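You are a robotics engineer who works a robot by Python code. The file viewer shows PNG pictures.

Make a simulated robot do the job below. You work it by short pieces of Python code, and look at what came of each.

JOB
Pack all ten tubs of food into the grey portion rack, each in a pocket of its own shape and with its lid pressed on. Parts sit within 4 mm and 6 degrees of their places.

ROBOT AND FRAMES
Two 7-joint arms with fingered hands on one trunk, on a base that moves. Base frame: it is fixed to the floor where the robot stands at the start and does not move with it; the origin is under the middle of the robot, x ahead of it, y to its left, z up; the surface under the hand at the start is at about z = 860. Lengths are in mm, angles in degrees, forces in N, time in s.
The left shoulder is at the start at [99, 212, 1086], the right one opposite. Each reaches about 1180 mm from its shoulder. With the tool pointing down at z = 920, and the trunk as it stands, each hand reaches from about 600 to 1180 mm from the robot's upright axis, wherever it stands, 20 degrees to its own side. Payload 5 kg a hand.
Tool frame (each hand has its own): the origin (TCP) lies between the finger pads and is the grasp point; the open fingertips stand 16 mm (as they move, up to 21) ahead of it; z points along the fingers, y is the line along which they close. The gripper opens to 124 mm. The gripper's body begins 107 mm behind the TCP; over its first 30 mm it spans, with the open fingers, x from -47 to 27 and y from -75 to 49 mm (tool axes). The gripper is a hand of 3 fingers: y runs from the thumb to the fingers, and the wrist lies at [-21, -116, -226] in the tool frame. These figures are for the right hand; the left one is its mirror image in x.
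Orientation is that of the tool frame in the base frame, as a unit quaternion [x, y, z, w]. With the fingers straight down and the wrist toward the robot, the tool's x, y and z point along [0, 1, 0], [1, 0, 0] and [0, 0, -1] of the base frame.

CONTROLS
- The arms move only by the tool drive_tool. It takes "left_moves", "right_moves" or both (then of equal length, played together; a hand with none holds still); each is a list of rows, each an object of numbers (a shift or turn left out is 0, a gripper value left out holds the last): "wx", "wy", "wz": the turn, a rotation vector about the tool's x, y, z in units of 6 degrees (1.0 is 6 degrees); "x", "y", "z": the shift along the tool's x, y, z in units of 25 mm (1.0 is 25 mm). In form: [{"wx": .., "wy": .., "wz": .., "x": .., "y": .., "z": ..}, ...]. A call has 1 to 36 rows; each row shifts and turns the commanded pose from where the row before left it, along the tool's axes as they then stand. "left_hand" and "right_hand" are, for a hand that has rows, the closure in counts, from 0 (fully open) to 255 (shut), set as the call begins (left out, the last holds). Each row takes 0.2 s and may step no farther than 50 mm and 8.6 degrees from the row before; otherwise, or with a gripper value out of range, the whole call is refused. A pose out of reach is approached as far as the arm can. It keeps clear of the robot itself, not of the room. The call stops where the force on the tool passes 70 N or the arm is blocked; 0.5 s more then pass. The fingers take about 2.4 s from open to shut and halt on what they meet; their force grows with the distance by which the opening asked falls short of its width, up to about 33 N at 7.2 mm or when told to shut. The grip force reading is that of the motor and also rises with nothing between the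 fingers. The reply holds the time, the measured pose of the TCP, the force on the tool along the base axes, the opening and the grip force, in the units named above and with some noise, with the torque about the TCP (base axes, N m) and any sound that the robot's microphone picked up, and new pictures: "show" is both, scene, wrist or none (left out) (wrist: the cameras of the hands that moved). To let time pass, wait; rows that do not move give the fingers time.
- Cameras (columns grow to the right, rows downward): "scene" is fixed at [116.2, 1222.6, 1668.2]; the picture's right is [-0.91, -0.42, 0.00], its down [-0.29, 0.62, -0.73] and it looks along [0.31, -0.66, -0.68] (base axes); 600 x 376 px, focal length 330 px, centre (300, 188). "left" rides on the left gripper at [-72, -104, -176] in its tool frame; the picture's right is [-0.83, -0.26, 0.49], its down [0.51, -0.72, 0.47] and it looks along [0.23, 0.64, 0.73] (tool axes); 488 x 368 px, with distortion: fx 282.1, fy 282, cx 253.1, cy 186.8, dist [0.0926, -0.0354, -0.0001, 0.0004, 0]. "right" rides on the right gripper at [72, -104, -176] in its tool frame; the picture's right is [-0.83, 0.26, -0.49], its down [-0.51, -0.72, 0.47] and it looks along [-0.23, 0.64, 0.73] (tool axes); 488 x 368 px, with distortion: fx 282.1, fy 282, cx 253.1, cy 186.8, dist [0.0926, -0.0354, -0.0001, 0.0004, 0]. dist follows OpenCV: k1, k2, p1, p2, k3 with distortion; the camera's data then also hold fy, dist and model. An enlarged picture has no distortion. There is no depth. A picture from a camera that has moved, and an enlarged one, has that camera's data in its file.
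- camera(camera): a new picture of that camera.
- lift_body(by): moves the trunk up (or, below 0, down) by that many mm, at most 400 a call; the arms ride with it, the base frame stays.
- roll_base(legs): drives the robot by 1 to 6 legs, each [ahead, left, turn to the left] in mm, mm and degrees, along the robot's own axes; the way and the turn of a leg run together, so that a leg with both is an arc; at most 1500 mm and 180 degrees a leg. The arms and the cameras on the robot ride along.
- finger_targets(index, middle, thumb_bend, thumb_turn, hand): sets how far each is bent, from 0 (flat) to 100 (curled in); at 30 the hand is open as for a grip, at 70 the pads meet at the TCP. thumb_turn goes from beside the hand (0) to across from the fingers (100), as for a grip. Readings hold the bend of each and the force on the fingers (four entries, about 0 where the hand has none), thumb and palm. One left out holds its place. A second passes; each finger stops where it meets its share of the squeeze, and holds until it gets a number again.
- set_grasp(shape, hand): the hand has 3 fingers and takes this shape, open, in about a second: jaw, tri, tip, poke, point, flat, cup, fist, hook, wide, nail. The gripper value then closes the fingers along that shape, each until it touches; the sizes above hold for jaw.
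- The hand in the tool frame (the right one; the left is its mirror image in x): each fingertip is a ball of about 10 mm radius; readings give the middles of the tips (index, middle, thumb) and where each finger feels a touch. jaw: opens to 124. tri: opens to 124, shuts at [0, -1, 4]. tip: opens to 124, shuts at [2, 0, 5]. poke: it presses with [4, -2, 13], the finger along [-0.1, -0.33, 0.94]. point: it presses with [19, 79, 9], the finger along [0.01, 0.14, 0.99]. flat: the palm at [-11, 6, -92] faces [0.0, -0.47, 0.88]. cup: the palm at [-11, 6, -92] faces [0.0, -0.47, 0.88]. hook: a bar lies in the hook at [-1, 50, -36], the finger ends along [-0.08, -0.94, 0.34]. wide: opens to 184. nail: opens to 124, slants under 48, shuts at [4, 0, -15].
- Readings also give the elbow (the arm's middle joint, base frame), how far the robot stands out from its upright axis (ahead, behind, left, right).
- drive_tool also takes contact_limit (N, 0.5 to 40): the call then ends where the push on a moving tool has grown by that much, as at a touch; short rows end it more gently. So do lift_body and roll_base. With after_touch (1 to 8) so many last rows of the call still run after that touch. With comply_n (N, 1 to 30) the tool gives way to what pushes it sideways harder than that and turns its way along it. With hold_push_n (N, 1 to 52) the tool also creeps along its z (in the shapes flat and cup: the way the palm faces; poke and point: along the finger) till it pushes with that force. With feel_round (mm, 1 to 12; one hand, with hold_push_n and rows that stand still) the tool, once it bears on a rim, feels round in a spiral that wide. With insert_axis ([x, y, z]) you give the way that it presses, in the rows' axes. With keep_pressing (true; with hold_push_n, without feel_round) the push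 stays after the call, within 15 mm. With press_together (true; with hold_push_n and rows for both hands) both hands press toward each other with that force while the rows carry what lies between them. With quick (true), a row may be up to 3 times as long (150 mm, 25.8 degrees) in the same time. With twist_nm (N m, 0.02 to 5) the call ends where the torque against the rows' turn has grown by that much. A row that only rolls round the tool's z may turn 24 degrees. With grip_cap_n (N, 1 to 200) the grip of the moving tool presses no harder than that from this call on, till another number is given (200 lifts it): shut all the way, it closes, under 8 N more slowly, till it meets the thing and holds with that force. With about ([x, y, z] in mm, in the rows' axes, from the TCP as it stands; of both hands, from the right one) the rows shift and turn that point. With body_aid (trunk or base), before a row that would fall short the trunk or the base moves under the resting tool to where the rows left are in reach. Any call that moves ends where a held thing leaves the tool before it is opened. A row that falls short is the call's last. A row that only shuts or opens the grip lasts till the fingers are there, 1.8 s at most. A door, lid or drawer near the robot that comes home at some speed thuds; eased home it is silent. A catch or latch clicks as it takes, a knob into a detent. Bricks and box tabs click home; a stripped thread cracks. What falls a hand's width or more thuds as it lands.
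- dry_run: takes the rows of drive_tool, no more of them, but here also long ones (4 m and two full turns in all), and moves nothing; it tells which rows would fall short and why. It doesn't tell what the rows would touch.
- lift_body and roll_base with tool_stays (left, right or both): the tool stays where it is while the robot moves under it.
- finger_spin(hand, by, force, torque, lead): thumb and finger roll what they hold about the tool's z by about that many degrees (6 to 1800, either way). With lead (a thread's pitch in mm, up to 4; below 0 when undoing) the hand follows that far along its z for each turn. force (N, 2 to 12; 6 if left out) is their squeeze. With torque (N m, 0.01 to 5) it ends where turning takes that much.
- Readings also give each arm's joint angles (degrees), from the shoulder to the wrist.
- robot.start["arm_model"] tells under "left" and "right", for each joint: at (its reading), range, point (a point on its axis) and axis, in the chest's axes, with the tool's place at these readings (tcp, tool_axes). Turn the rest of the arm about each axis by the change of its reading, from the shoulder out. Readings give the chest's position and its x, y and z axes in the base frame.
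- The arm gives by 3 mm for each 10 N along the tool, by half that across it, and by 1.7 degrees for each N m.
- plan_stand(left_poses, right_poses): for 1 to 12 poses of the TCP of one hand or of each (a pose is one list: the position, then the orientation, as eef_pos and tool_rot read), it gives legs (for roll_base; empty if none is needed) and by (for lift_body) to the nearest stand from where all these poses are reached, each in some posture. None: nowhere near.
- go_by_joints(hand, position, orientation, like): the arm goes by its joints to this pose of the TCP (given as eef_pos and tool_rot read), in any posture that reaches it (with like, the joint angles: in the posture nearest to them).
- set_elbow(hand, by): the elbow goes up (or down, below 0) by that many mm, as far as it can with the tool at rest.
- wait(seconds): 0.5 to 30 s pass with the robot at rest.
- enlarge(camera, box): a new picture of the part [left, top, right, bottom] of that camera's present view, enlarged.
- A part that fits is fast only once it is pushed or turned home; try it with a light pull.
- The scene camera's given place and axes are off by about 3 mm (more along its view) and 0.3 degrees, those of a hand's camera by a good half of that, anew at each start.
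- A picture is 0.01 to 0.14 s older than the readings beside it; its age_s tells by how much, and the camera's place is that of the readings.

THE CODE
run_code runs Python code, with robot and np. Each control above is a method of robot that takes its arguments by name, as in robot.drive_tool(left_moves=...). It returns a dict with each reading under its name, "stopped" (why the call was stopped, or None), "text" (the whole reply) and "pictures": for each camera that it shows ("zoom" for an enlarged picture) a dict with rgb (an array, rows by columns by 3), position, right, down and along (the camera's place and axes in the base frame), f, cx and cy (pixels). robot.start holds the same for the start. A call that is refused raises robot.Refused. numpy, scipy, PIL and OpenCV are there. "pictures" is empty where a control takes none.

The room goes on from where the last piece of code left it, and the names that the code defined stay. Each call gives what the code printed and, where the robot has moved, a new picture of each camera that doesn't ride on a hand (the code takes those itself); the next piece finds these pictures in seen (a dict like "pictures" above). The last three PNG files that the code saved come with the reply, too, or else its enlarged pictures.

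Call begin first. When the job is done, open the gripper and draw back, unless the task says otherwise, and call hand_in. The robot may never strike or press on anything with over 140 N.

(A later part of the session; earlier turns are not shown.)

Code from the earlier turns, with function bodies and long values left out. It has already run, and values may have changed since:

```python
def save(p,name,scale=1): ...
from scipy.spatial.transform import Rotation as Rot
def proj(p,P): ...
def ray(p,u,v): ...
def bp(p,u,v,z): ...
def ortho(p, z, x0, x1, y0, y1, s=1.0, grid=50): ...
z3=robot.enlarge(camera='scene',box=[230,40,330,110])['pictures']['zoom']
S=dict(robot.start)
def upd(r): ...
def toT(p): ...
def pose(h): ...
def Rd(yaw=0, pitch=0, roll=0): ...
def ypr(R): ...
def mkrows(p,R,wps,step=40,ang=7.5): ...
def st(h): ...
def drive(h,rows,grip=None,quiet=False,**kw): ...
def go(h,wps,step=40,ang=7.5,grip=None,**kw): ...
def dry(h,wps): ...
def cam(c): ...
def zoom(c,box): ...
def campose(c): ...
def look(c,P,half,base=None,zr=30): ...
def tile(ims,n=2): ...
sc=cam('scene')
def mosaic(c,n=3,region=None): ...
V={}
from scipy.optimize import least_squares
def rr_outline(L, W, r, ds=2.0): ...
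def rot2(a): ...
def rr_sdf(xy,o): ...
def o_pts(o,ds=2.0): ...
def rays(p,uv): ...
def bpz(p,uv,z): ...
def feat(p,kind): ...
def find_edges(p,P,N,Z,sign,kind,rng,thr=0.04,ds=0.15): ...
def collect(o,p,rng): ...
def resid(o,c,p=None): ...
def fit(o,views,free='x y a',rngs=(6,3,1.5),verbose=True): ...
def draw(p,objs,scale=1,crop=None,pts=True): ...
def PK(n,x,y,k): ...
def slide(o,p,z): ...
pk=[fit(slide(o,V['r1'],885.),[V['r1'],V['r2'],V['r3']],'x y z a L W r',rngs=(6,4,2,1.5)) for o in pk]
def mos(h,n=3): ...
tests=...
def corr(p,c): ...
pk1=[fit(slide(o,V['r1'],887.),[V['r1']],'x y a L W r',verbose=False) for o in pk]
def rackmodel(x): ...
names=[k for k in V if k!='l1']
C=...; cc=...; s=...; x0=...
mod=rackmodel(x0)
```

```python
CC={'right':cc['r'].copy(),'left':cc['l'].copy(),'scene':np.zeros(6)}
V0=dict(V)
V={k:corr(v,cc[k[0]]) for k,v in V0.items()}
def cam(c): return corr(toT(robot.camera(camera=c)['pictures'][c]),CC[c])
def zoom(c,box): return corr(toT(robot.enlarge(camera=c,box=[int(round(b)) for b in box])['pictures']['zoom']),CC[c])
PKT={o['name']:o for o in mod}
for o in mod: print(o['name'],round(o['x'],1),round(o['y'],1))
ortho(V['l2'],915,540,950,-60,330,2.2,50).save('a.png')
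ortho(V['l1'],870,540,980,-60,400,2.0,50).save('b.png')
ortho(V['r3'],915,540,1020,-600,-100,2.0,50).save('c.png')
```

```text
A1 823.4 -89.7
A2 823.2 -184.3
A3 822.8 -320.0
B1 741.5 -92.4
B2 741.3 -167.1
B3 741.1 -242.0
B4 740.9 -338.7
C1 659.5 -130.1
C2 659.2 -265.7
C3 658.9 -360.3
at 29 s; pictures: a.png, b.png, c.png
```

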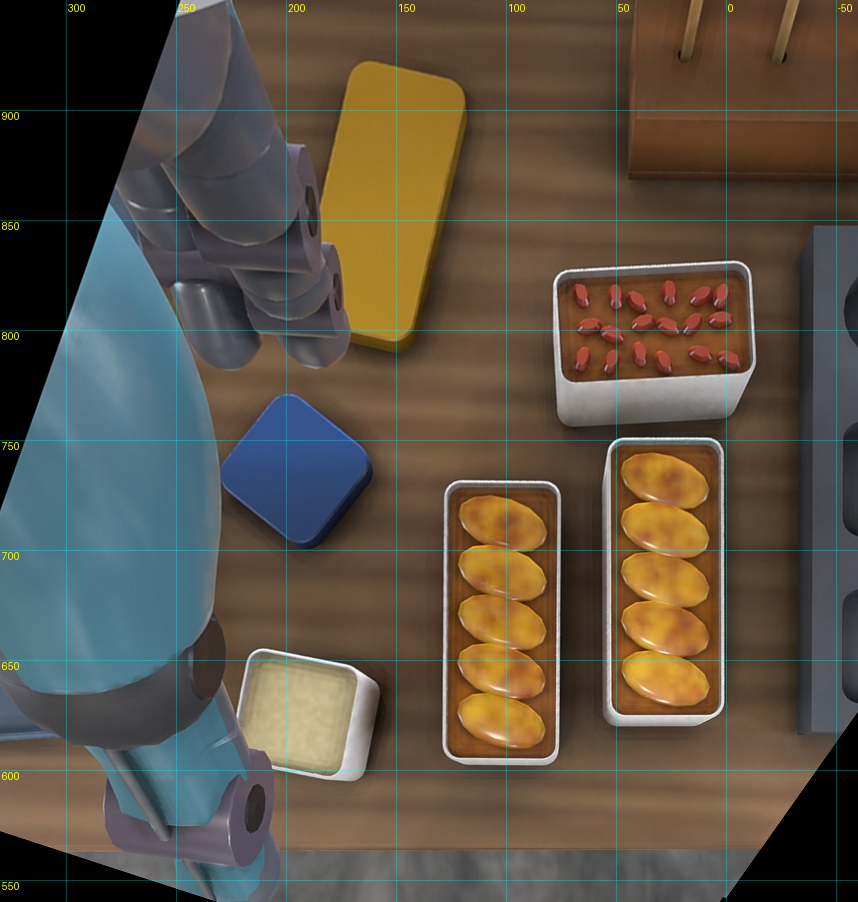

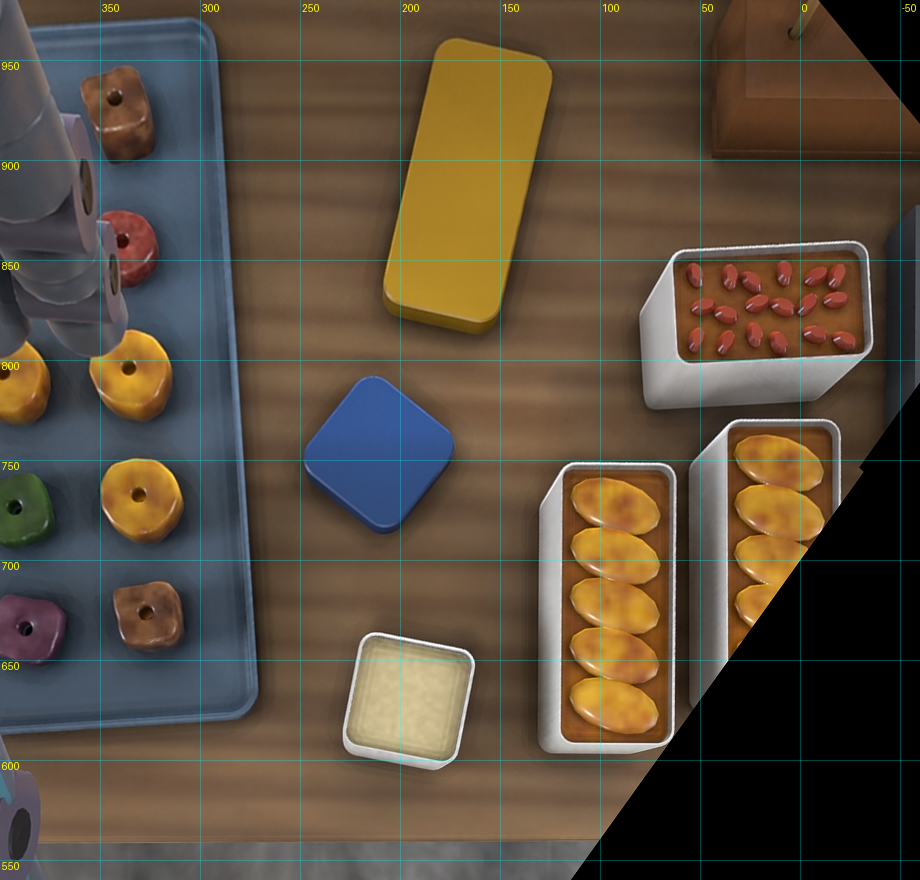

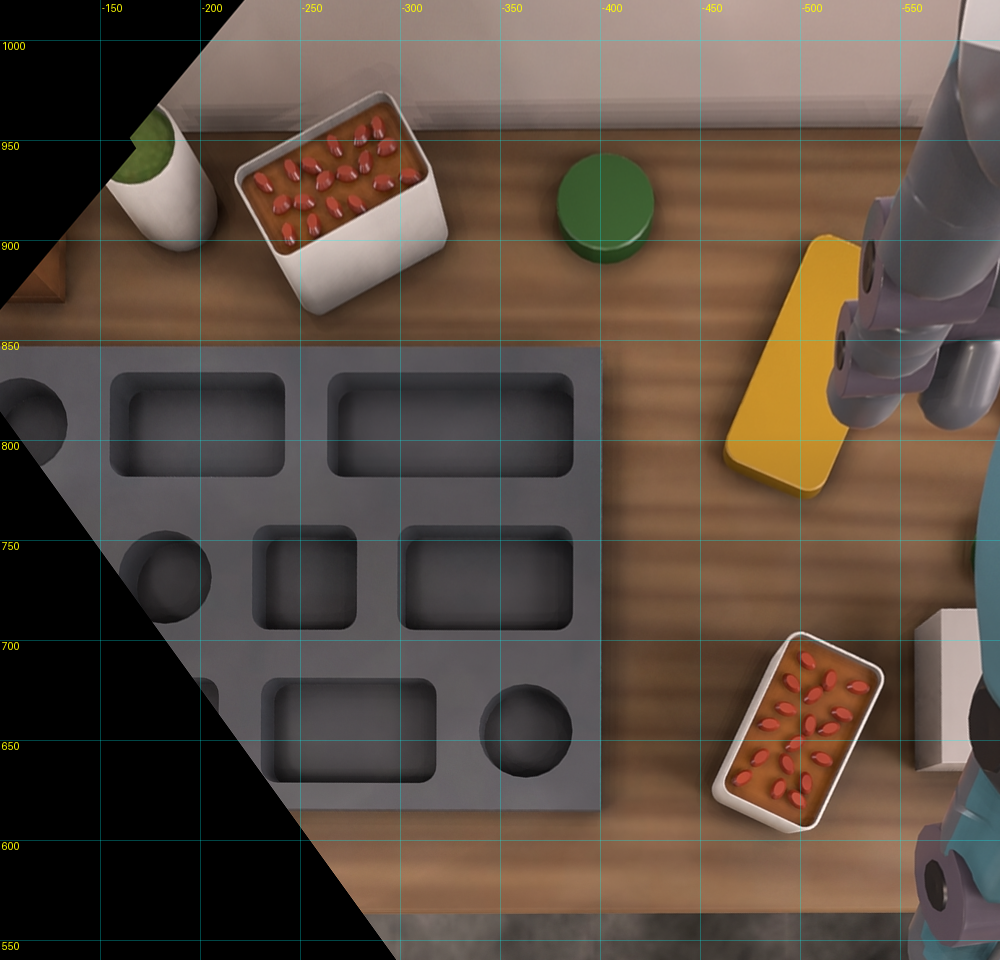

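```python
def TB(n,x,y,a,k):
    d=dict(name=n,x=x,y=y,z=915.,a=a,W=52.,r=8.,mode='tub',kind=k)
    if k=='R': d.update(round=True,W=46.)
    if k=='S': d.update(sq=True)
    if k=='M': d['L']=90.
    if k=='L': d['L']=128.
    return d
def LD(n,x,y,a,k):
    d=dict(name=n,x=x,y=y,z=872.,h=12.,a=a,W=58.,r=10.,mode='lid',kind=k,col={'R':'green','S':'blue','M':'red','L':'yellow'}[k])
    if k=='R': d.update(round=True,W=52.)
    if k=='S': d.update(sq=True)
    if k=='M': d['L']=96.
    if k=='L': d['L']=134.
    return d
T={}
T['L1']=fit(TB('L1',687,27,0,'L'),[V[k] for k in('l2','l3','r2','r5','l1')],'x y z a L W r',(5,3,1.5,1))
T['L2']=fit(TB('L2',668,101,0,'L'),[V[k] for k in('l2','l1','l3')],'x y z a L W r',(5,3,1.5,1))
T['M1']=fit(TB('M1',803,33,93,'M'),[V[k] for k in('l2','l1','r2','r1')],'x y z a L W r',(5,3,1.5,1))
T['S1']=fit(TB('S1',626,195,-10,'S'),[V[k] for k in('l2','l1')],'x y z a L W r',(5,3,1.5,1))
T['M2']=fit(TB('M2',934,-266,119,'M'),[V[k] for k in('r1','r3','r7','l3')],'x y z a L W r',(5,3,1.5,1))
T['M3']=fit(TB('M3',654,-501,-26,'M'),[V[k] for k in('r2','r3','r4','r8')],'x y z a L W r',(5,3,1.5,1))
T['R1']=fit(TB('R1',948,-162,0,'R'),[V[k] for k in('r1','r2','r7','r6')],'x y z a L W r',(8,5,3,1.5,1))
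D={}
D['Y1']=fit(LD('Y1',888,166,-12,'L'),[V[k] for k in('l1','l2','r2')],'x y z a L W r h',(5,3,1.5,1))
D['B1']=fit(LD('B1',753,210,-40,'S'),[V[k] for k in('l1','l2')],'x y z a L W r h',(5,3,1.5,1))
g=slide(dict(LD('G1',919,-403,0,'R'),z=915,W=48),V['r3'],872.)
D['G1']=fit(g,[V[k] for k in('r3','r8','r7','l3')],'x y z a L W r h',(5,3,1.5,1))
tile([draw(V['l2'],[T['L1']],None,30),draw(V['r2'],[T['M1']],None,40),draw(V['r7'],[T['R1']],None,50),draw(V['l1'],[D['Y1']],None,30),draw(V['l1'],[D['B1']],None,30),draw(V['r3'],[D['G1']],None,30)],3).save('a.png')
```

```text
L1 x=687.3 y=25.9 z=907.2 a=0.2 L=129.8 W=53.5 r=8.0 | inl ['120/172', '172/172', '161/172', '168/172', '66/172'] med 0.20
L2 x=668.9 y=102.3 z=908.0 a=-0.4 L=129.6 W=53.9 r=7.3 | inl ['176/176', '169/176', '68/176'] med 0.22
M1 x=806.8 y=31.2 z=907.6 a=93.0 L=91.1 W=53.7 r=7.4 | inl ['134/134', '134/134', '87/134', '34/134'] med 0.24
S1 x=625.6 y=198.0 z=908.0 a=-11.1 W=53.9 r=8.1 | inl ['83/96', '96/96'] med 0.22
M2 x=938.7 y=-264.3 z=907.8 a=118.8 L=91.9 W=52.9 r=8.5 | inl ['129/134', '131/134', '119/134', '69/134'] med 0.17
M3 x=655.2 y=-503.1 z=911.5 a=-25.2 L=91.0 W=53.1 r=7.9 | inl ['134/134', '134/134', '100/134', '101/134'] med 0.16
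R1 x=955.4 y=-162.4 z=908.7 a=0.0 W=46.3 r=8.0 | inl ['67/72', '67/72', '35/72', '54/72'] med 0.32
Y1 x=893.1 y=165.5 z=865.0 a=-12.9 L=140.9 W=62.4 r=13.7 h=9.2 | inl ['186/186', '154/186', '110/186'] med 0.18
B1 x=755.0 y=210.6 z=868.4 a=-38.3 W=61.0 r=12.5 h=10.2 | inl ['104/104', '104/104'] med 0.15
G1 x=954.1 y=-403.1 z=869.7 a=0.0 W=53.4 r=10.0 h=11.0 | inl ['80/80', '80/80', '80/80', '80/80'] med 0.20
at 29 s; pictures: a.png
```

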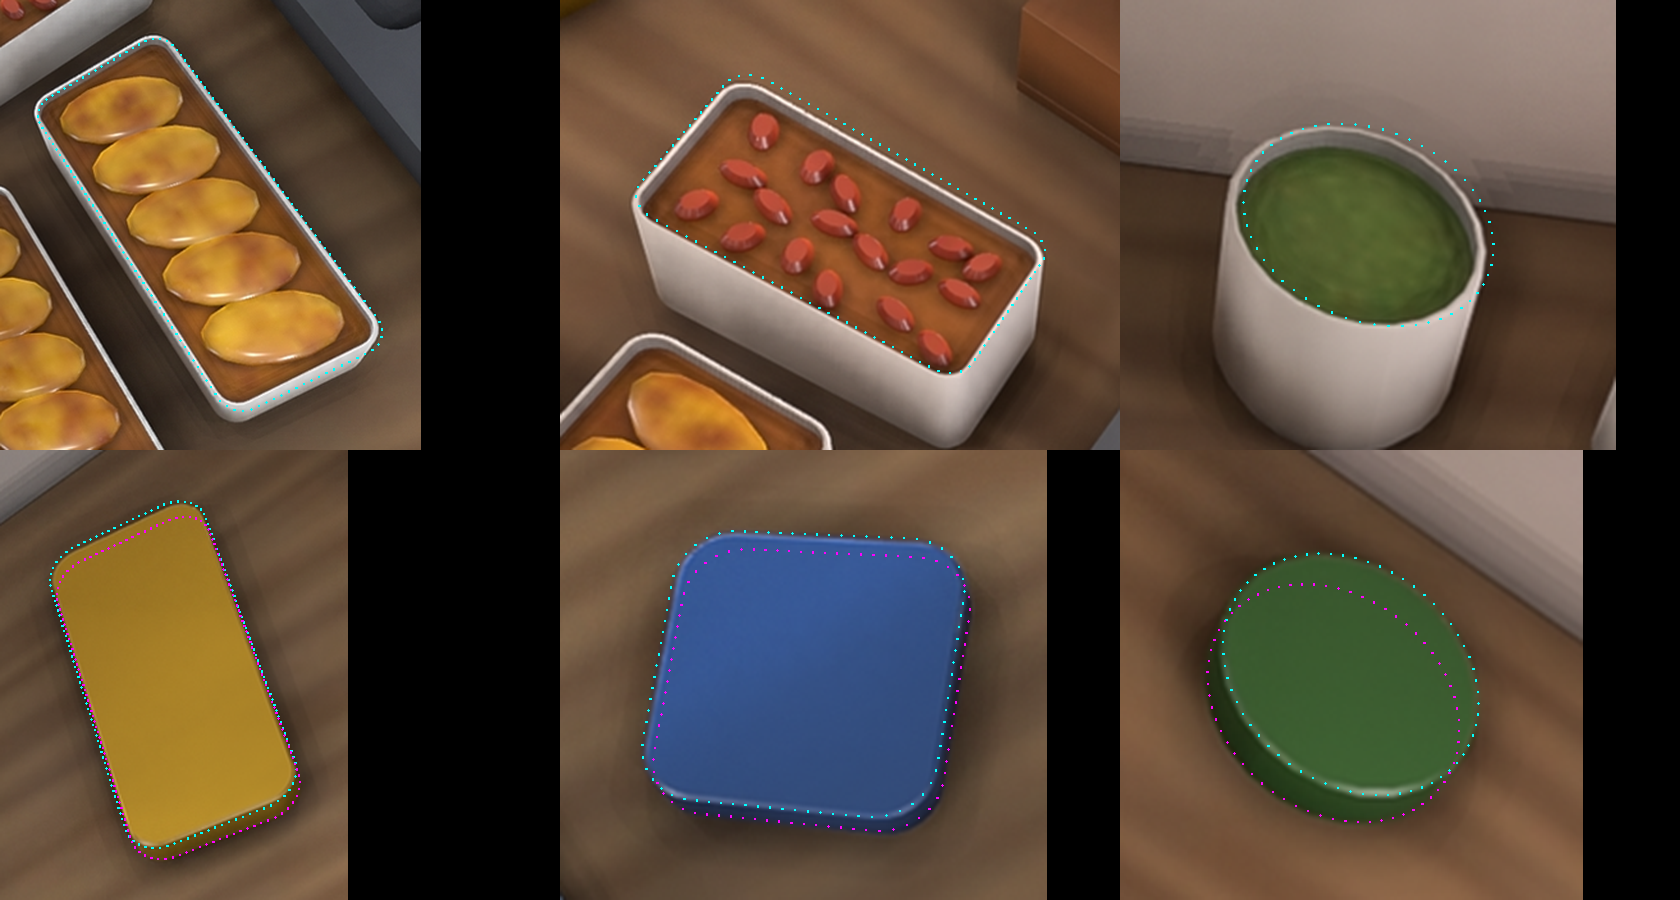

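```python
z3t=toT(z3)
for n,(u,v) in dict(blockL=(402,308),blockR=(552,310),S2=(325,322),R2=(930,413),R3=(935,290),backcorner=(252,213),frontcorner=(1032,236)).items(): print(n,bp(z3t,u/2,v/2,860))
zk=zoom('scene',[230,25,330,88]); save(zk,'a.png',2)
w=((640,-720,1180),Rd(0,15))
print(dry('right',[w]))
```

```text
blockL [ 899.7 -773.4  860. ]
blockR [ 818.  -776.1  860. ]
S2 [ 938.5 -752.8  860. ]
R2 [ 607.8 -662.2  860. ]
R3 [ 611.3 -815.7  860. ]
backcorner [1004.5 -896.5  860. ]
frontcorner [ 559.6 -892.6  860. ]
every row is in reach
right fingertips at the last pose, as now bent (base frame): [[916.0, -405.0, 1158.0], [925.0, -428.0, 1157.0], [791.0, -463.0, 1197.0]]
at 29 s; pictures: scene, a.png
```

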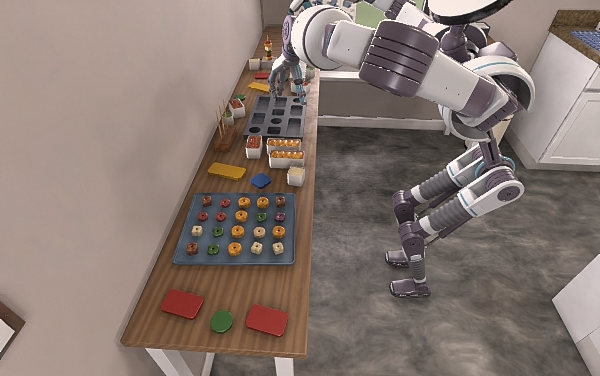

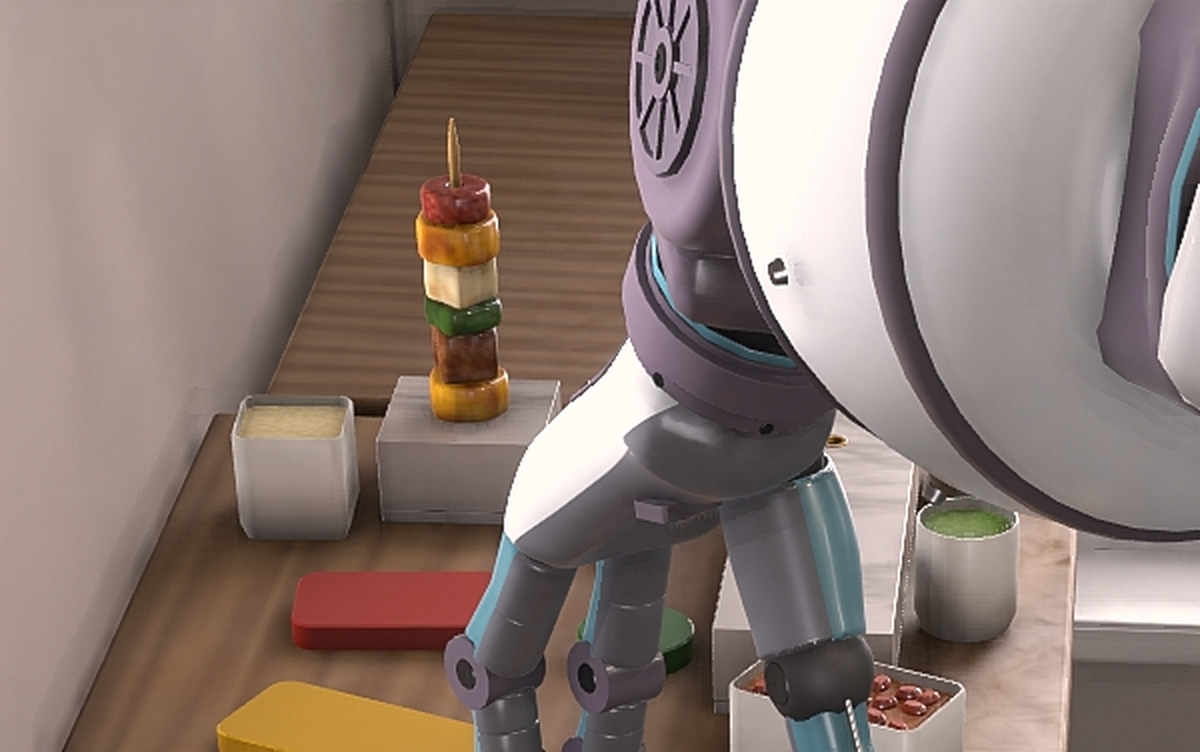

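```python
r=go('right',[((640,-720,1180),Rd(0,15))]); robot.wait(seconds=0.5); st('right')
V['r9']=mos('right')
w=((650,-870,1180),Rd(0,15)); t=dry('right',[w]); print(t)
if t.startswith('every'):
    r=go('right',[w]); robot.wait(seconds=0.5); st('right'); V['r10']=mos('right')
    ortho(V['r10'],871,540,1020,-930,-450,2.0,50).save('b.png')
    ortho(V['r10'],909,540,1020,-930,-450,2.0,50).save('c.png')
tile([V['r9'],V['r10']]).save('a.png')
```

```text
right p [ 637.4 -719.5 1180. ] ypr [ 0.2 15.   0.1] F [ 0.5 -0.1  0.4] w 123.6 gf 0.0 J [122  80 -63  77  85 -96  -4] elb [ 196.5 -677.2 1222.8]
every row is in reach
right fingertips at the last pose, as now bent (base frame): [[981.0, -541.0, 1158.0], [991.0, -564.0, 1157.0], [856.0, -599.0, 1197.0]]
right p [ 648.4 -870.6 1179.1] ypr [-0.3 15.1  0.4] F [-0.4  0.1 -0.5] w 123.6 gf 0.0 J [128  70 -62  43  76 -97 -28] elb [ 268.5 -651.  1247.8]
at 33 s; pictures: scene, b.png, c.png, a.png
```

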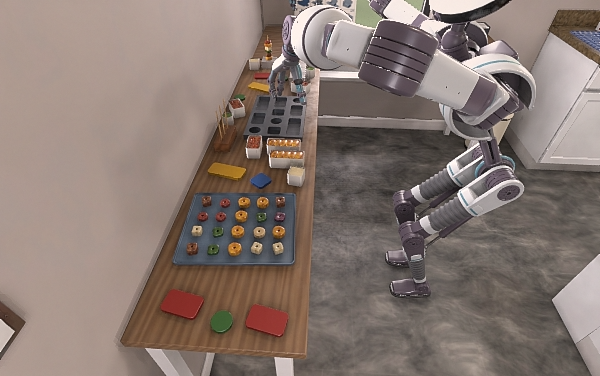

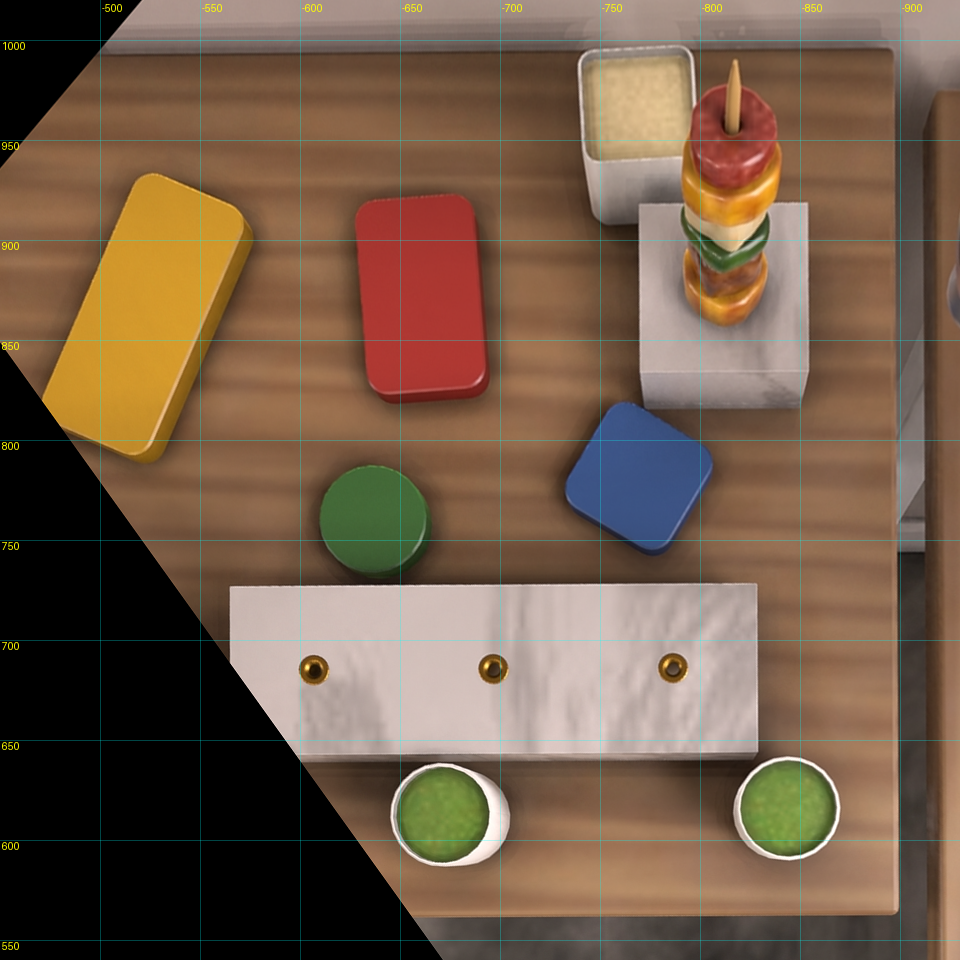

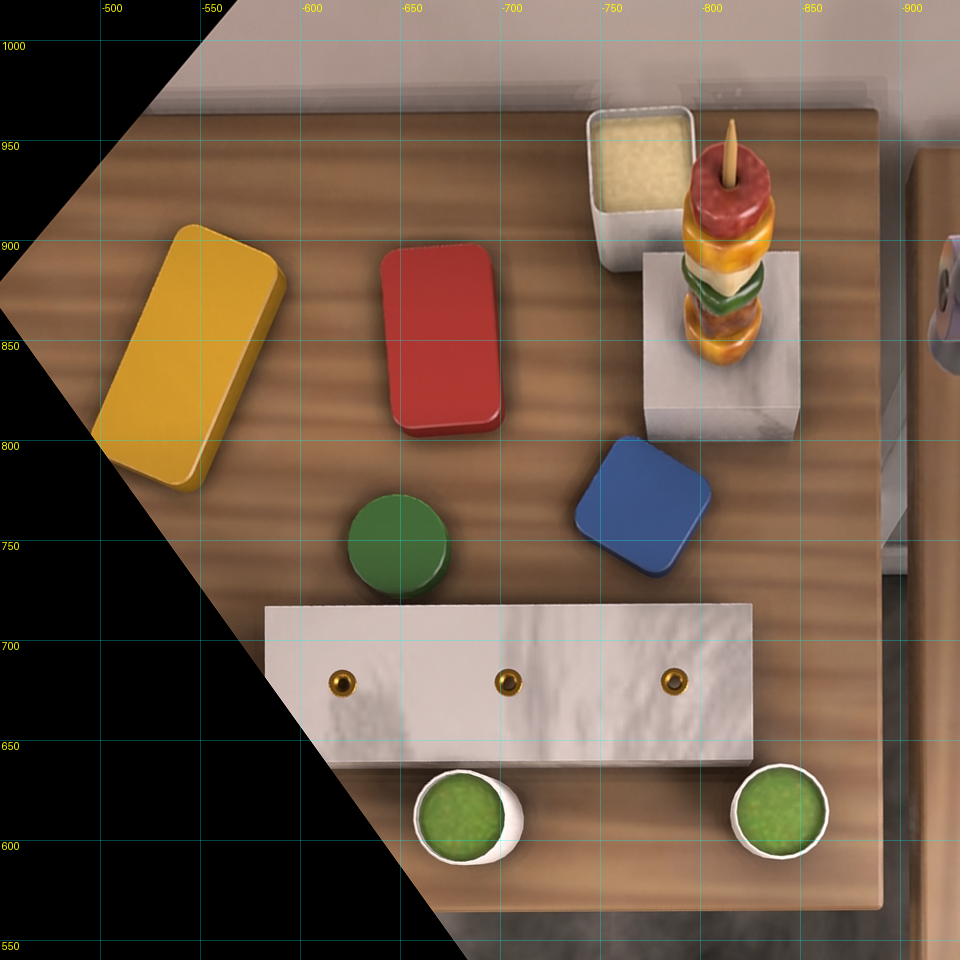

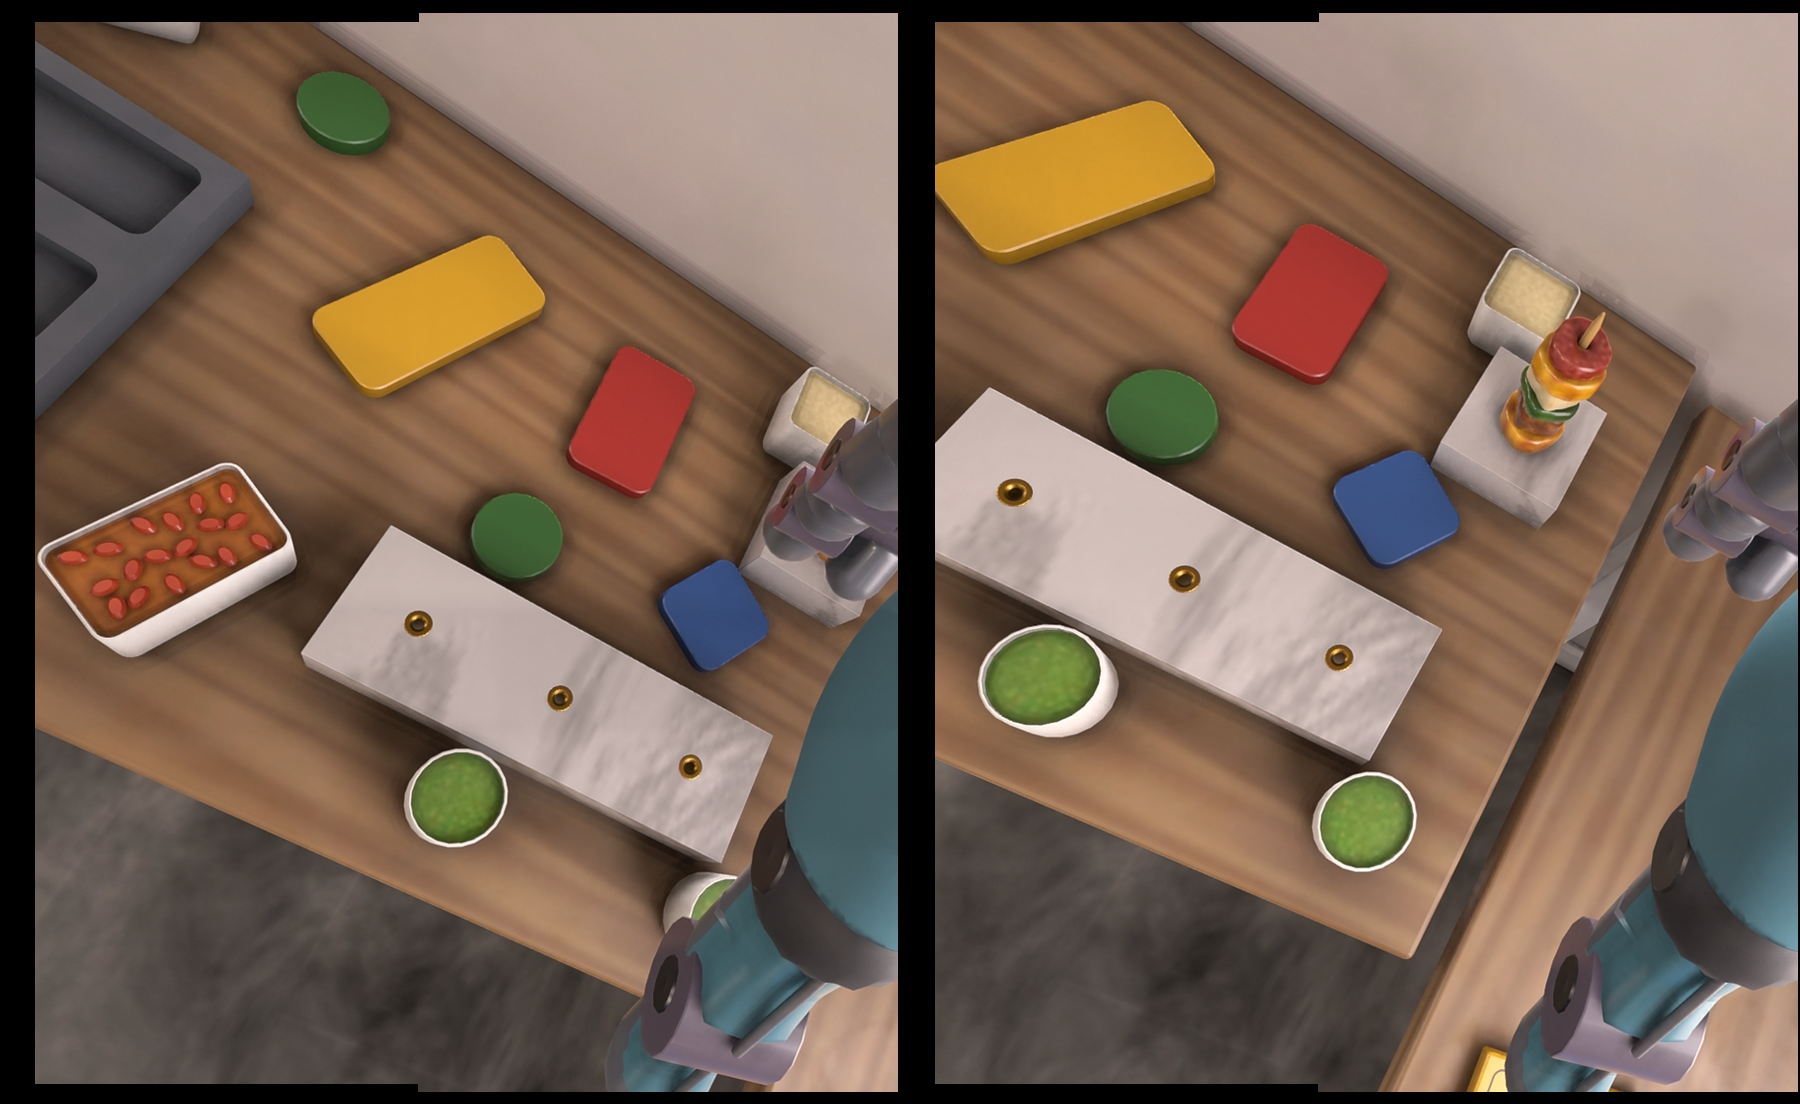

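```python
ZT=909.
T['R2']=fit(dict(TB('R2',611,-680,0,'R'),z=909.),[V[k] for k in('r9','r10','r3')],'x y z a L W r',(4,3,1.5,1))
T['R3']=fit(dict(TB('R3',614,-840,0,'R'),z=909.,W=47),[V[k] for k in('r10',)],'x y a L W r',(4,3,1.5,1))
T['S2']=fit(dict(TB('S2',940,-770,2,'S'),z=909.),[V[k] for k in('r9','r10')],'x y a L W r',(4,3,1.5,1))
D['Y2']=fit(dict(LD('Y2',861,-522,-24,'L'),z=871.,h=11.),[V[k] for k in('r9','r10','r8','r3')],'x y z a L W r h',(5,3,1.5,1))
D['D1']=fit(dict(LD('D1',872,-660,4,'M'),z=871.,h=11.),[V[k] for k in('r9','r10')],'x y a L W r h',(5,3,1.5,1))
D['G2']=fit(dict(LD('G2',761,-636,4,'R'),z=871.,h=11.),[V[k] for k in('r9','r10','r8')],'x y z a L W r h',(5,3,1.5,1))
D['B2']=fit(dict(LD('B2',781,-769,-30,'S'),z=871.,h=11.),[V[k] for k in('r9','r10','r1')],'x y z a L W r h',(5,3,1.5,1))
r=go('left',[((620,300,1150),Rd(0,10)),((520,520,1200),Rd(0,5))]); st('left')
r=go('right',[((640,-600,1180),Rd(0,10)),((720,-330,1020),Rd(0,0))]); st('right')
ims=[]
for g in (0,80,110,125,140,160):
    r=drive('right',[{}]*3,g,quiet=True); r=upd(robot.wait(seconds=0.5))
    print(g,S['right_grip_width'],S['right_bend'],S['right_fingertips'])
    if g in(0,110,140):
        ims.append(look('scene',(700,-330,1250),(120,30),sc,250))
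        if g!=0: ims.append(cam('right'))
tile(ims,3).save('a.png')
```

```text
R2 x=611.6 y=-680.4 z=909.1 a=0.0 W=47.2 r=8.0 | inl ['72/72', '72/72', '42/72'] med 0.28
R3 x=614.2 y=-841.1 z=909.0 a=0.0 W=47.8 r=8.0 | inl ['68/72'] med 0.16
S2 x=940.6 y=-771.5 z=909.0 a=1.0 W=53.6 r=9.8 | inl ['32/96', '72/96'] med 0.23
Y2 x=865.3 y=-520.6 z=867.9 a=-23.3 L=136.8 W=62.6 r=12.9 h=9.2 | inl ['186/186', '176/186', '186/186', '126/186'] med 0.11
D1 x=872.4 y=-661.2 z=871.0 a=4.3 L=101.1 W=60.7 r=12.7 h=3.7 | inl ['146/146', '146/146'] med 0.21
G2 x=761.1 y=-636.8 z=871.1 a=4.0 W=53.9 r=10.0 h=11.0 | inl ['84/84', '84/84', '84/84'] med 0.22
B2 x=782.8 y=-770.1 z=870.6 a=-30.8 W=60.7 r=11.5 h=9.9 | inl ['104/104', '103/104', '104/104'] med 0.20
left p [ 520.9  521.  1199.6] ypr [-0.3  4.9  0. ] F [-0.2 -0.9  0.1] w 123.4 gf 0.0 J [ 11  85  54 119  89 -94  24] elb [  90.9  693.4 1185. ]
right p [ 719.1 -328.8 1020. ] ypr [-0.1  0.2 -0.1] F [-0.  -0.1  0.3] w 123.6 gf 0.1 J [107  69 -70 117  63 -75  49] elb [ 281.8 -645.7 1171. ]
0 123.6 [30.0, 30.0, 30.0, 97.0] [[9.2, 71.1, 3.9], [-15.8, 72.7, 5.1], [0.1, -72.7, 2.7]]
80 83.3 [42.0, 43.0, 44.0, 99.0] [[7.8, 51.5, 5.6], [-15.0, 52.2, 5.5], [0.0, -53.2, 3.3]]
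110 69.5 [47.0, 47.0, 48.0, 100.0] [[8.2, 44.3, 4.9], [-14.3, 44.6, 4.7], [0.5, -45.8, 3.8]]
125 62.7 [50.0, 50.0, 50.0, 100.0] [[8.5, 41.2, 5.1], [-14.7, 41.0, 5.3], [0.0, -41.6, 3.3]]
140 54.9 [52.0, 52.0, 51.0, 100.0] [[8.6, 37.4, 4.8], [-15.2, 36.7, 5.5], [-1.5, -37.7, 2.8]]
160 45.4 [55.0, 55.0, 56.0, 100.0] [[8.8, 33.1, 5.0], [-15.6, 33.4, 5.6], [-0.6, -34.4, 3.9]]
at 51 s; pictures: scene, a.png
```

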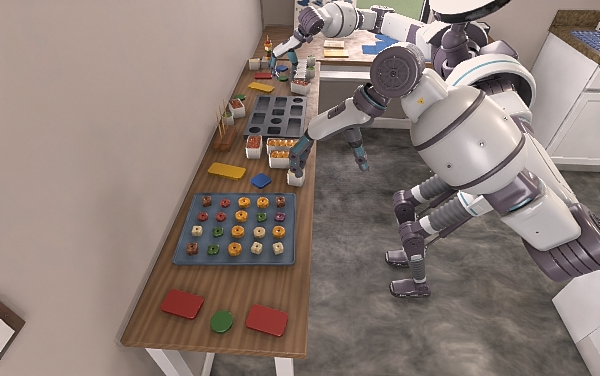

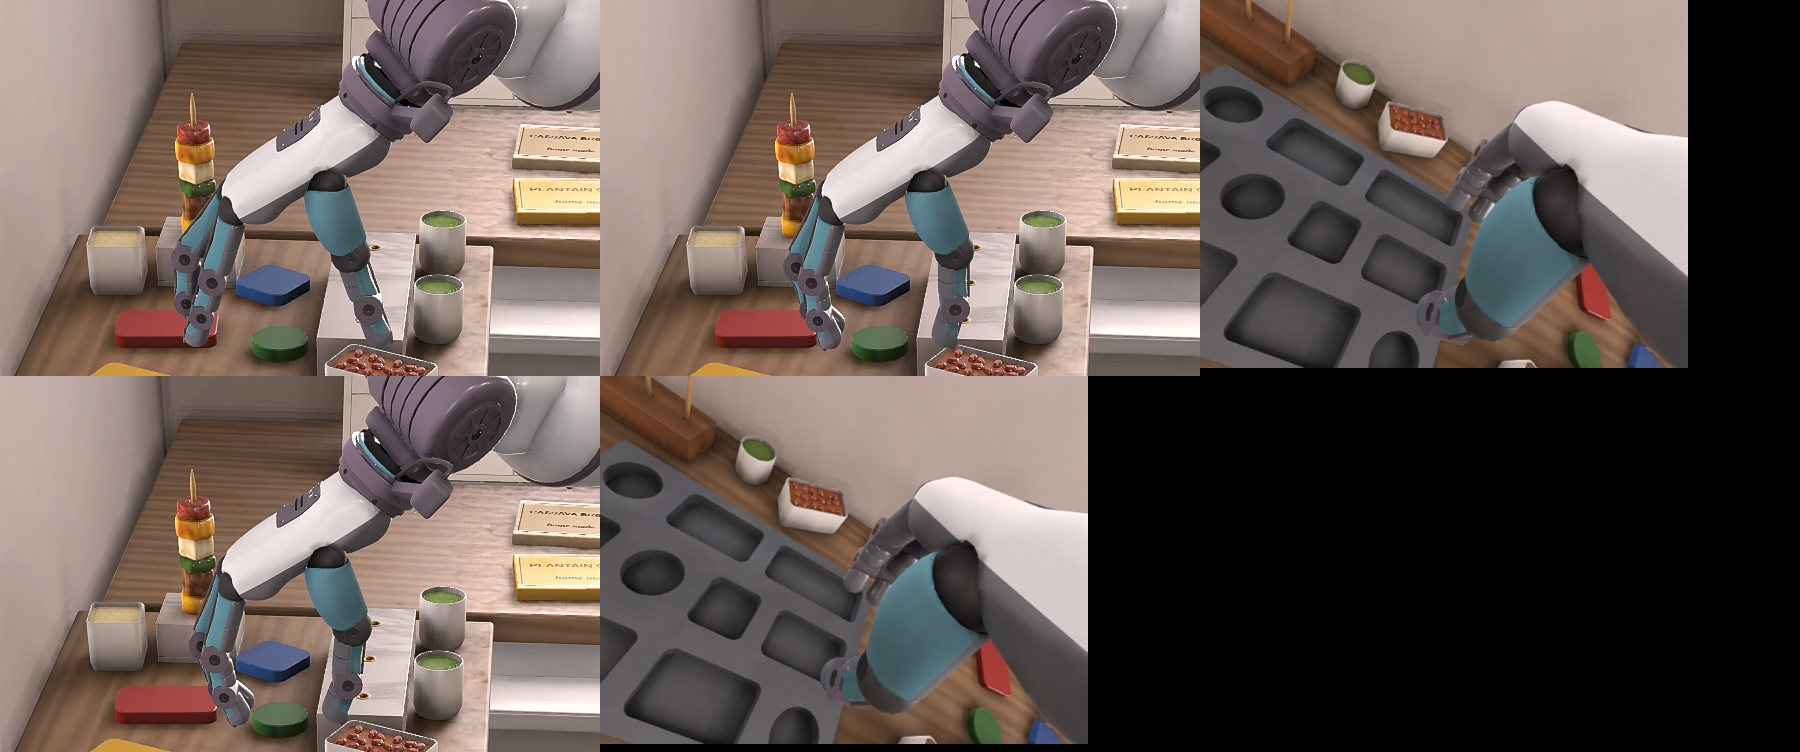

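```python
def cnt(w): return (123.6-w)/0.49
def hold(h,n=3,grip=None,**kw): return drive(h,[{}]*n,grip,quiet=True,**kw)
def tips(h):
    p,R=pose(h); return p+np.array(S[h+'_fingertips'])@R.T
r=go('right',[((750,-455,960),Rd(0,0))],grip=240); 
r=go('right',[((750,-455,890),Rd(0,0))]); hold('right'); st('right')
r=go('right',[((750,-455,868),Rd(0,0))],step=1.0,contact_limit=2.5); st('right'); print(tips('right'), S['right_finger forces'])
r=hold('right',4); st('right'); print(tips('right')); print(r['text'])
r=go('right',[((750,-455,990),Rd(0,0))])
```

```text
right p [ 750.5 -456.4  890.6] ypr [-0.1 -0.2 -0. ] F [ 1.  -0.3 -0.8] w 8.3 gf 0.1 J [ 94  74 -70 104  61 -55  36] elb [ 233.5 -659.4 1143.5]
STOPPED: stopped in row 15 (right hand): the force on the tool changed by as much as was asked; the commanded pose now lies on the row's line, as far along as the tool got
right p [ 750.5 -455.   875.6] ypr [-0.1 -0.2 -0. ] F [ 0.8 -0.3 -0.4] w 8.3 gf 0.0 J [ 93  74 -70 104  60 -54  37] elb [ 232.6 -661.8 1142.6]
[[ 763.4 -447.2  871.3]
 [ 763.8 -469.7  870.7]
 [ 735.5 -455.2  872.9]] [0.3, 0.1, 0.0, 0.1, 0.1, 0.0]
right p [ 750.6 -455.1  875.7] ypr [-0.1 -0.2 -0. ] F [ 0.1 -0.2  0. ] w 8.3 gf 0.1 J [ 93  74 -70 104  60 -54  37] elb [ 232.6 -661.8 1142.6]
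[[ 763.5 -447.3  871.4]
 [ 763.9 -469.8  870.8]
 [ 735.6 -455.2  873. ]]
clock: 58.7
left_eef_pos: [296.3, 674.9, 1199.4]
left_tool_rot: [0.565, 0.824, -0.035, -0.024]
left_contact_force: [0.6, 0.4, -0.8]
left_mean force: [-0.07, 0.07, 0.24]
left_torque: [0.0, -0.01, 0.0]
left_grip_width: 123.4
left_grip_force: 0.0
left_shape: jaw
left_bend: [30.0, 30.0, 30.0, 97.0]
left_finger forces: [0.0, 0.0, 0.0, 0.0, 0.0, 0.0]
left_fingertips: [[-8.5, 70.5, 4.0], [15.8, 71.8, 5.1], [-0.1, -72.1, 1.4]]
left_joint angles: [10.8, 85.0, 54.7, 118.7, 89.2, -94.3, 24.4]
left_elbow: [-169.1, 678.2, 1184.6]
right_eef_pos: [864.9, -149.8, 875.7]
right_tool_rot: [0.564, 0.826, 0.001, 0.001]
right_contact_force: [0.2, -0.1, 0.0]
right_mean force: [-0.08, -0.11, 0.0]
right_torque: [-0.02, -0.01, 0.01]
right_grip_width: 8.3
right_grip_force: 0.1
right_shape: jaw
right_bend: [68.0, 68.0, 67.0, 100.0]
right_finger forces: [0.1, 0.0, 0.0, 0.0, 0.0, 0.0]
right_fingertips: [[7.8, 12.9, 4.3], [-14.7, 13.3, 4.9], [-0.2, -15.0, 2.7]]
right_joint angles: [93.1, 74.2, -70.4, 104.1, 60.3, -54.3, 37.0]
right_elbow: [458.0, -531.3, 1142.6]
right joints allow a turn about the tool's z of: [140.0, -190.0]
trunk travel left (down, up): [-397.0, 166.0]
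robot x, y, heading: [-2.5, -2.3, 21.9]
stands out: [813.0, 272.0, 770.0, 746.0]
chest position: [56.8, 22.3, 1211.9]
chest axes: [[0.8053, 0.3215, -0.4981], [-0.3707, 0.9287, 0.0], [0.4626, 0.1847, 0.8671]]
at 60 s; pictures: scene
```

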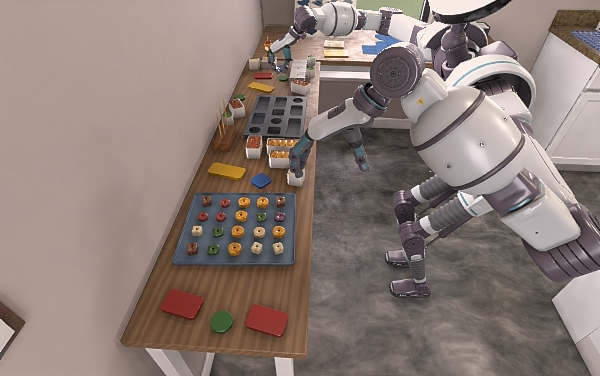

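```python
def settle(h,p,R,tol=0.5,n=3):
    for i in range(n):
        q,Q=pose(h); e=np.linalg.norm(q-np.asarray(p)); ea=np.degrees(np.linalg.norm(Rot.from_matrix(Q.T@R).as_rotvec()))
        if e<tol and ea<0.3: break
        go(h,[(p,R)],quiet=True)
def gpose(h,o,yaw,z,xoff=0,pitch=-1.3,roll=0):
    R=Rd(yaw,pitch,roll); sx=1 if h=='right' else -1
    return np.array([o['x'],o['y'],z])+R[:,0]*(2*sx+xoff),R
h='right'; o=T['M3']; p,R=gpose(h,o,o['a']+90,906)
print(dry(h,[(p+[0,0,80],R),(p,R)]))
go(h,[(p+[0,0,80],R)],grip=cnt(72)); hold(h); st(h)
z=look(h,(o['x'],o['y'],909),55,zr=10)
o2=fit(dict(o,z=909.),[z],'x y a',(4,2,1))
tile([draw(z,[o2],1.5),draw(cam(h),[o2],1.5)]).save('a.png')
```

```text
every row is in reach
right fingertips at the last pose, as now bent (base frame): [[784.0, -216.0, 901.0], [807.0, -218.0, 901.0], [790.0, -245.0, 902.0]]
right p [ 653.1 -504.8  985.8] ypr [64.7 -1.3  0.2] F [-0.1  0.7 -0.2] w 71.2 gf 0.0 J [ 92  81 -58  94 117 -72 -56] elb [ 178.4 -680.2 1174.3]
M3 x=654.3 y=-502.2 z=909.0 a=-25.0 L=91.0 W=53.1 r=7.9 | inl ['113/134'] med 0.05
at 63 s; pictures: scene, a.png
```

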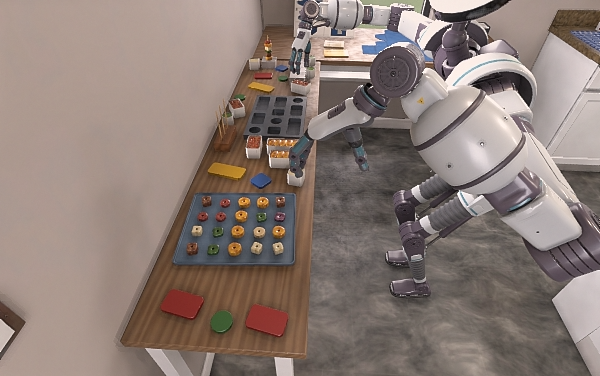

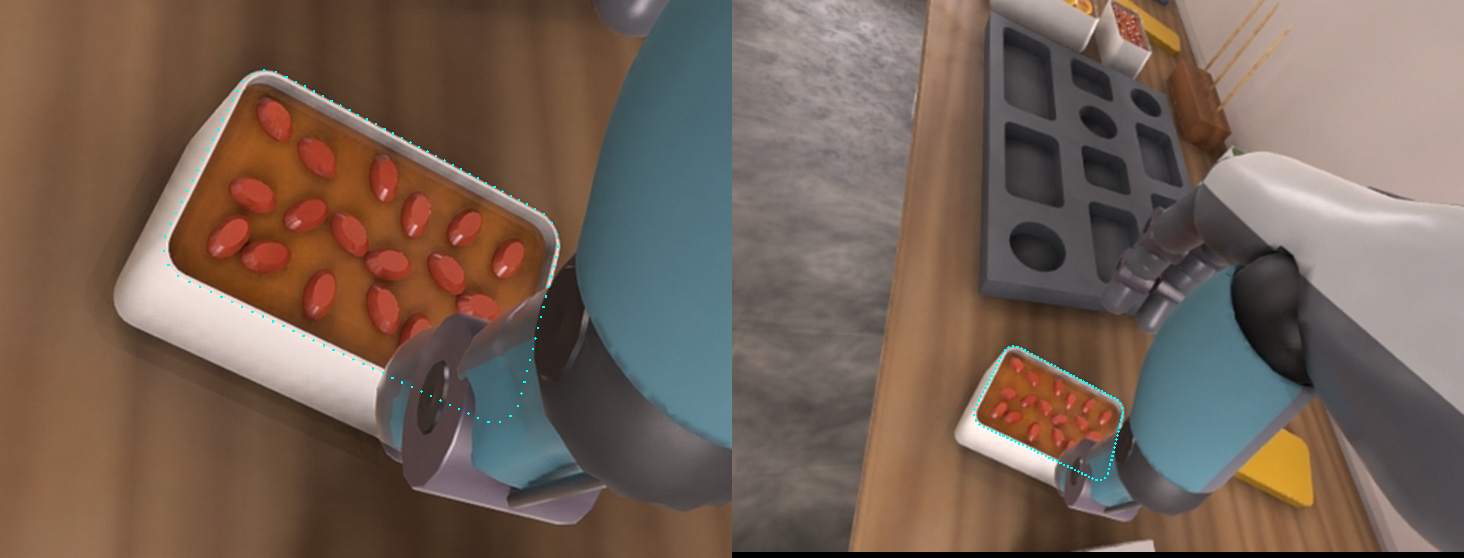

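```python
p,R=gpose(h,o2,o2['a']+90,906)
go(h,[(p+[0,0,25],R)],step=20); r=go(h,[(p,R)],step=5,contact_limit=4); settle(h,p,R); st(h)
r=hold(h,6,255,grip_cap_n=12); r=hold(h,3); st(h); print(S['right_finger forces'],S['right_fingertips'],[l for l in r['text'].split('\n') if 'touch' in l])
zA=look(h,(o['x'],o['y'],909),55,zr=10); o3=fit(o2,[zA],'x y a',(4,2,1))
r=go(h,[(p+[0,0,15],R,5),(p+[0,0,70],R,15)]); r=hold(h,3); st(h); print(S['right_mean force'],S['right_finger forces'],S['right_fingertips'])
q,Q=pose(h)
zB=look(h,(o['x'],o['y'],979),55,zr=10); o4=fit(dict(o3,z=909+q[2]-p[2]),[zB],'x y a',(4,2,1))
tile([draw(zA,[o3],1.5),draw(zB,[o4],1.5)]).save('a.png')
```

```text
right p [ 650.7 -498.4  906.7] ypr [65.4 -1.3 -0.2] F [-0.2  0.4  0.3] w 71.2 gf 0.1 J [ 88  81 -62  94 118 -65 -61] elb [ 176.2 -679.2 1159.2]
right p [ 650.9 -498.7  906.5] ypr [65.4 -1.1 -0.1] F [-0.3  0.6 -0.1] w 48.8 gf 11.6 J [ 88  81 -62  94 118 -65 -61] elb [ 176.2 -679.2 1159.2]
[7.7, 4.1, 0.1, 0.1, 11.6, 0.0] [[8.7, 33.4, 5.0], [-15.2, 33.1, 4.9], [-0.1, -36.9, 2.7]] ['right_touch: [[9.1, 26.1, 5.0], [-15.2, 25.9, 4.6], [0.0, -29.8, 3.2]]']
M3 x=656.3 y=-503.2 z=909.0 a=-25.1 L=91.0 W=53.1 r=7.9 | inl ['73/134'] med 0.13
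right p [ 652.6 -503.8  974. ] ypr [64.9 -1.3 -0.2] F [-0.6  0.4 -2.2] w 48.5 gf 11.7 J [ 92  82 -58  95 118 -72 -57] elb [ 180.2 -678.9 1168. ]
[-0.12, -0.09, -2.03] [7.7, 3.9, 0.0, 0.0, 11.5, 0.0] [[9.0, 32.5, 5.5], [-15.2, 33.1, 4.9], [-0.1, -36.9, 2.7]]
M3 x=656.9 y=-505.0 z=977.0 a=-25.8 L=91.0 W=53.1 r=7.9 | inl ['72/134'] med 0.05
at 72 s; pictures: scene, a.png
```

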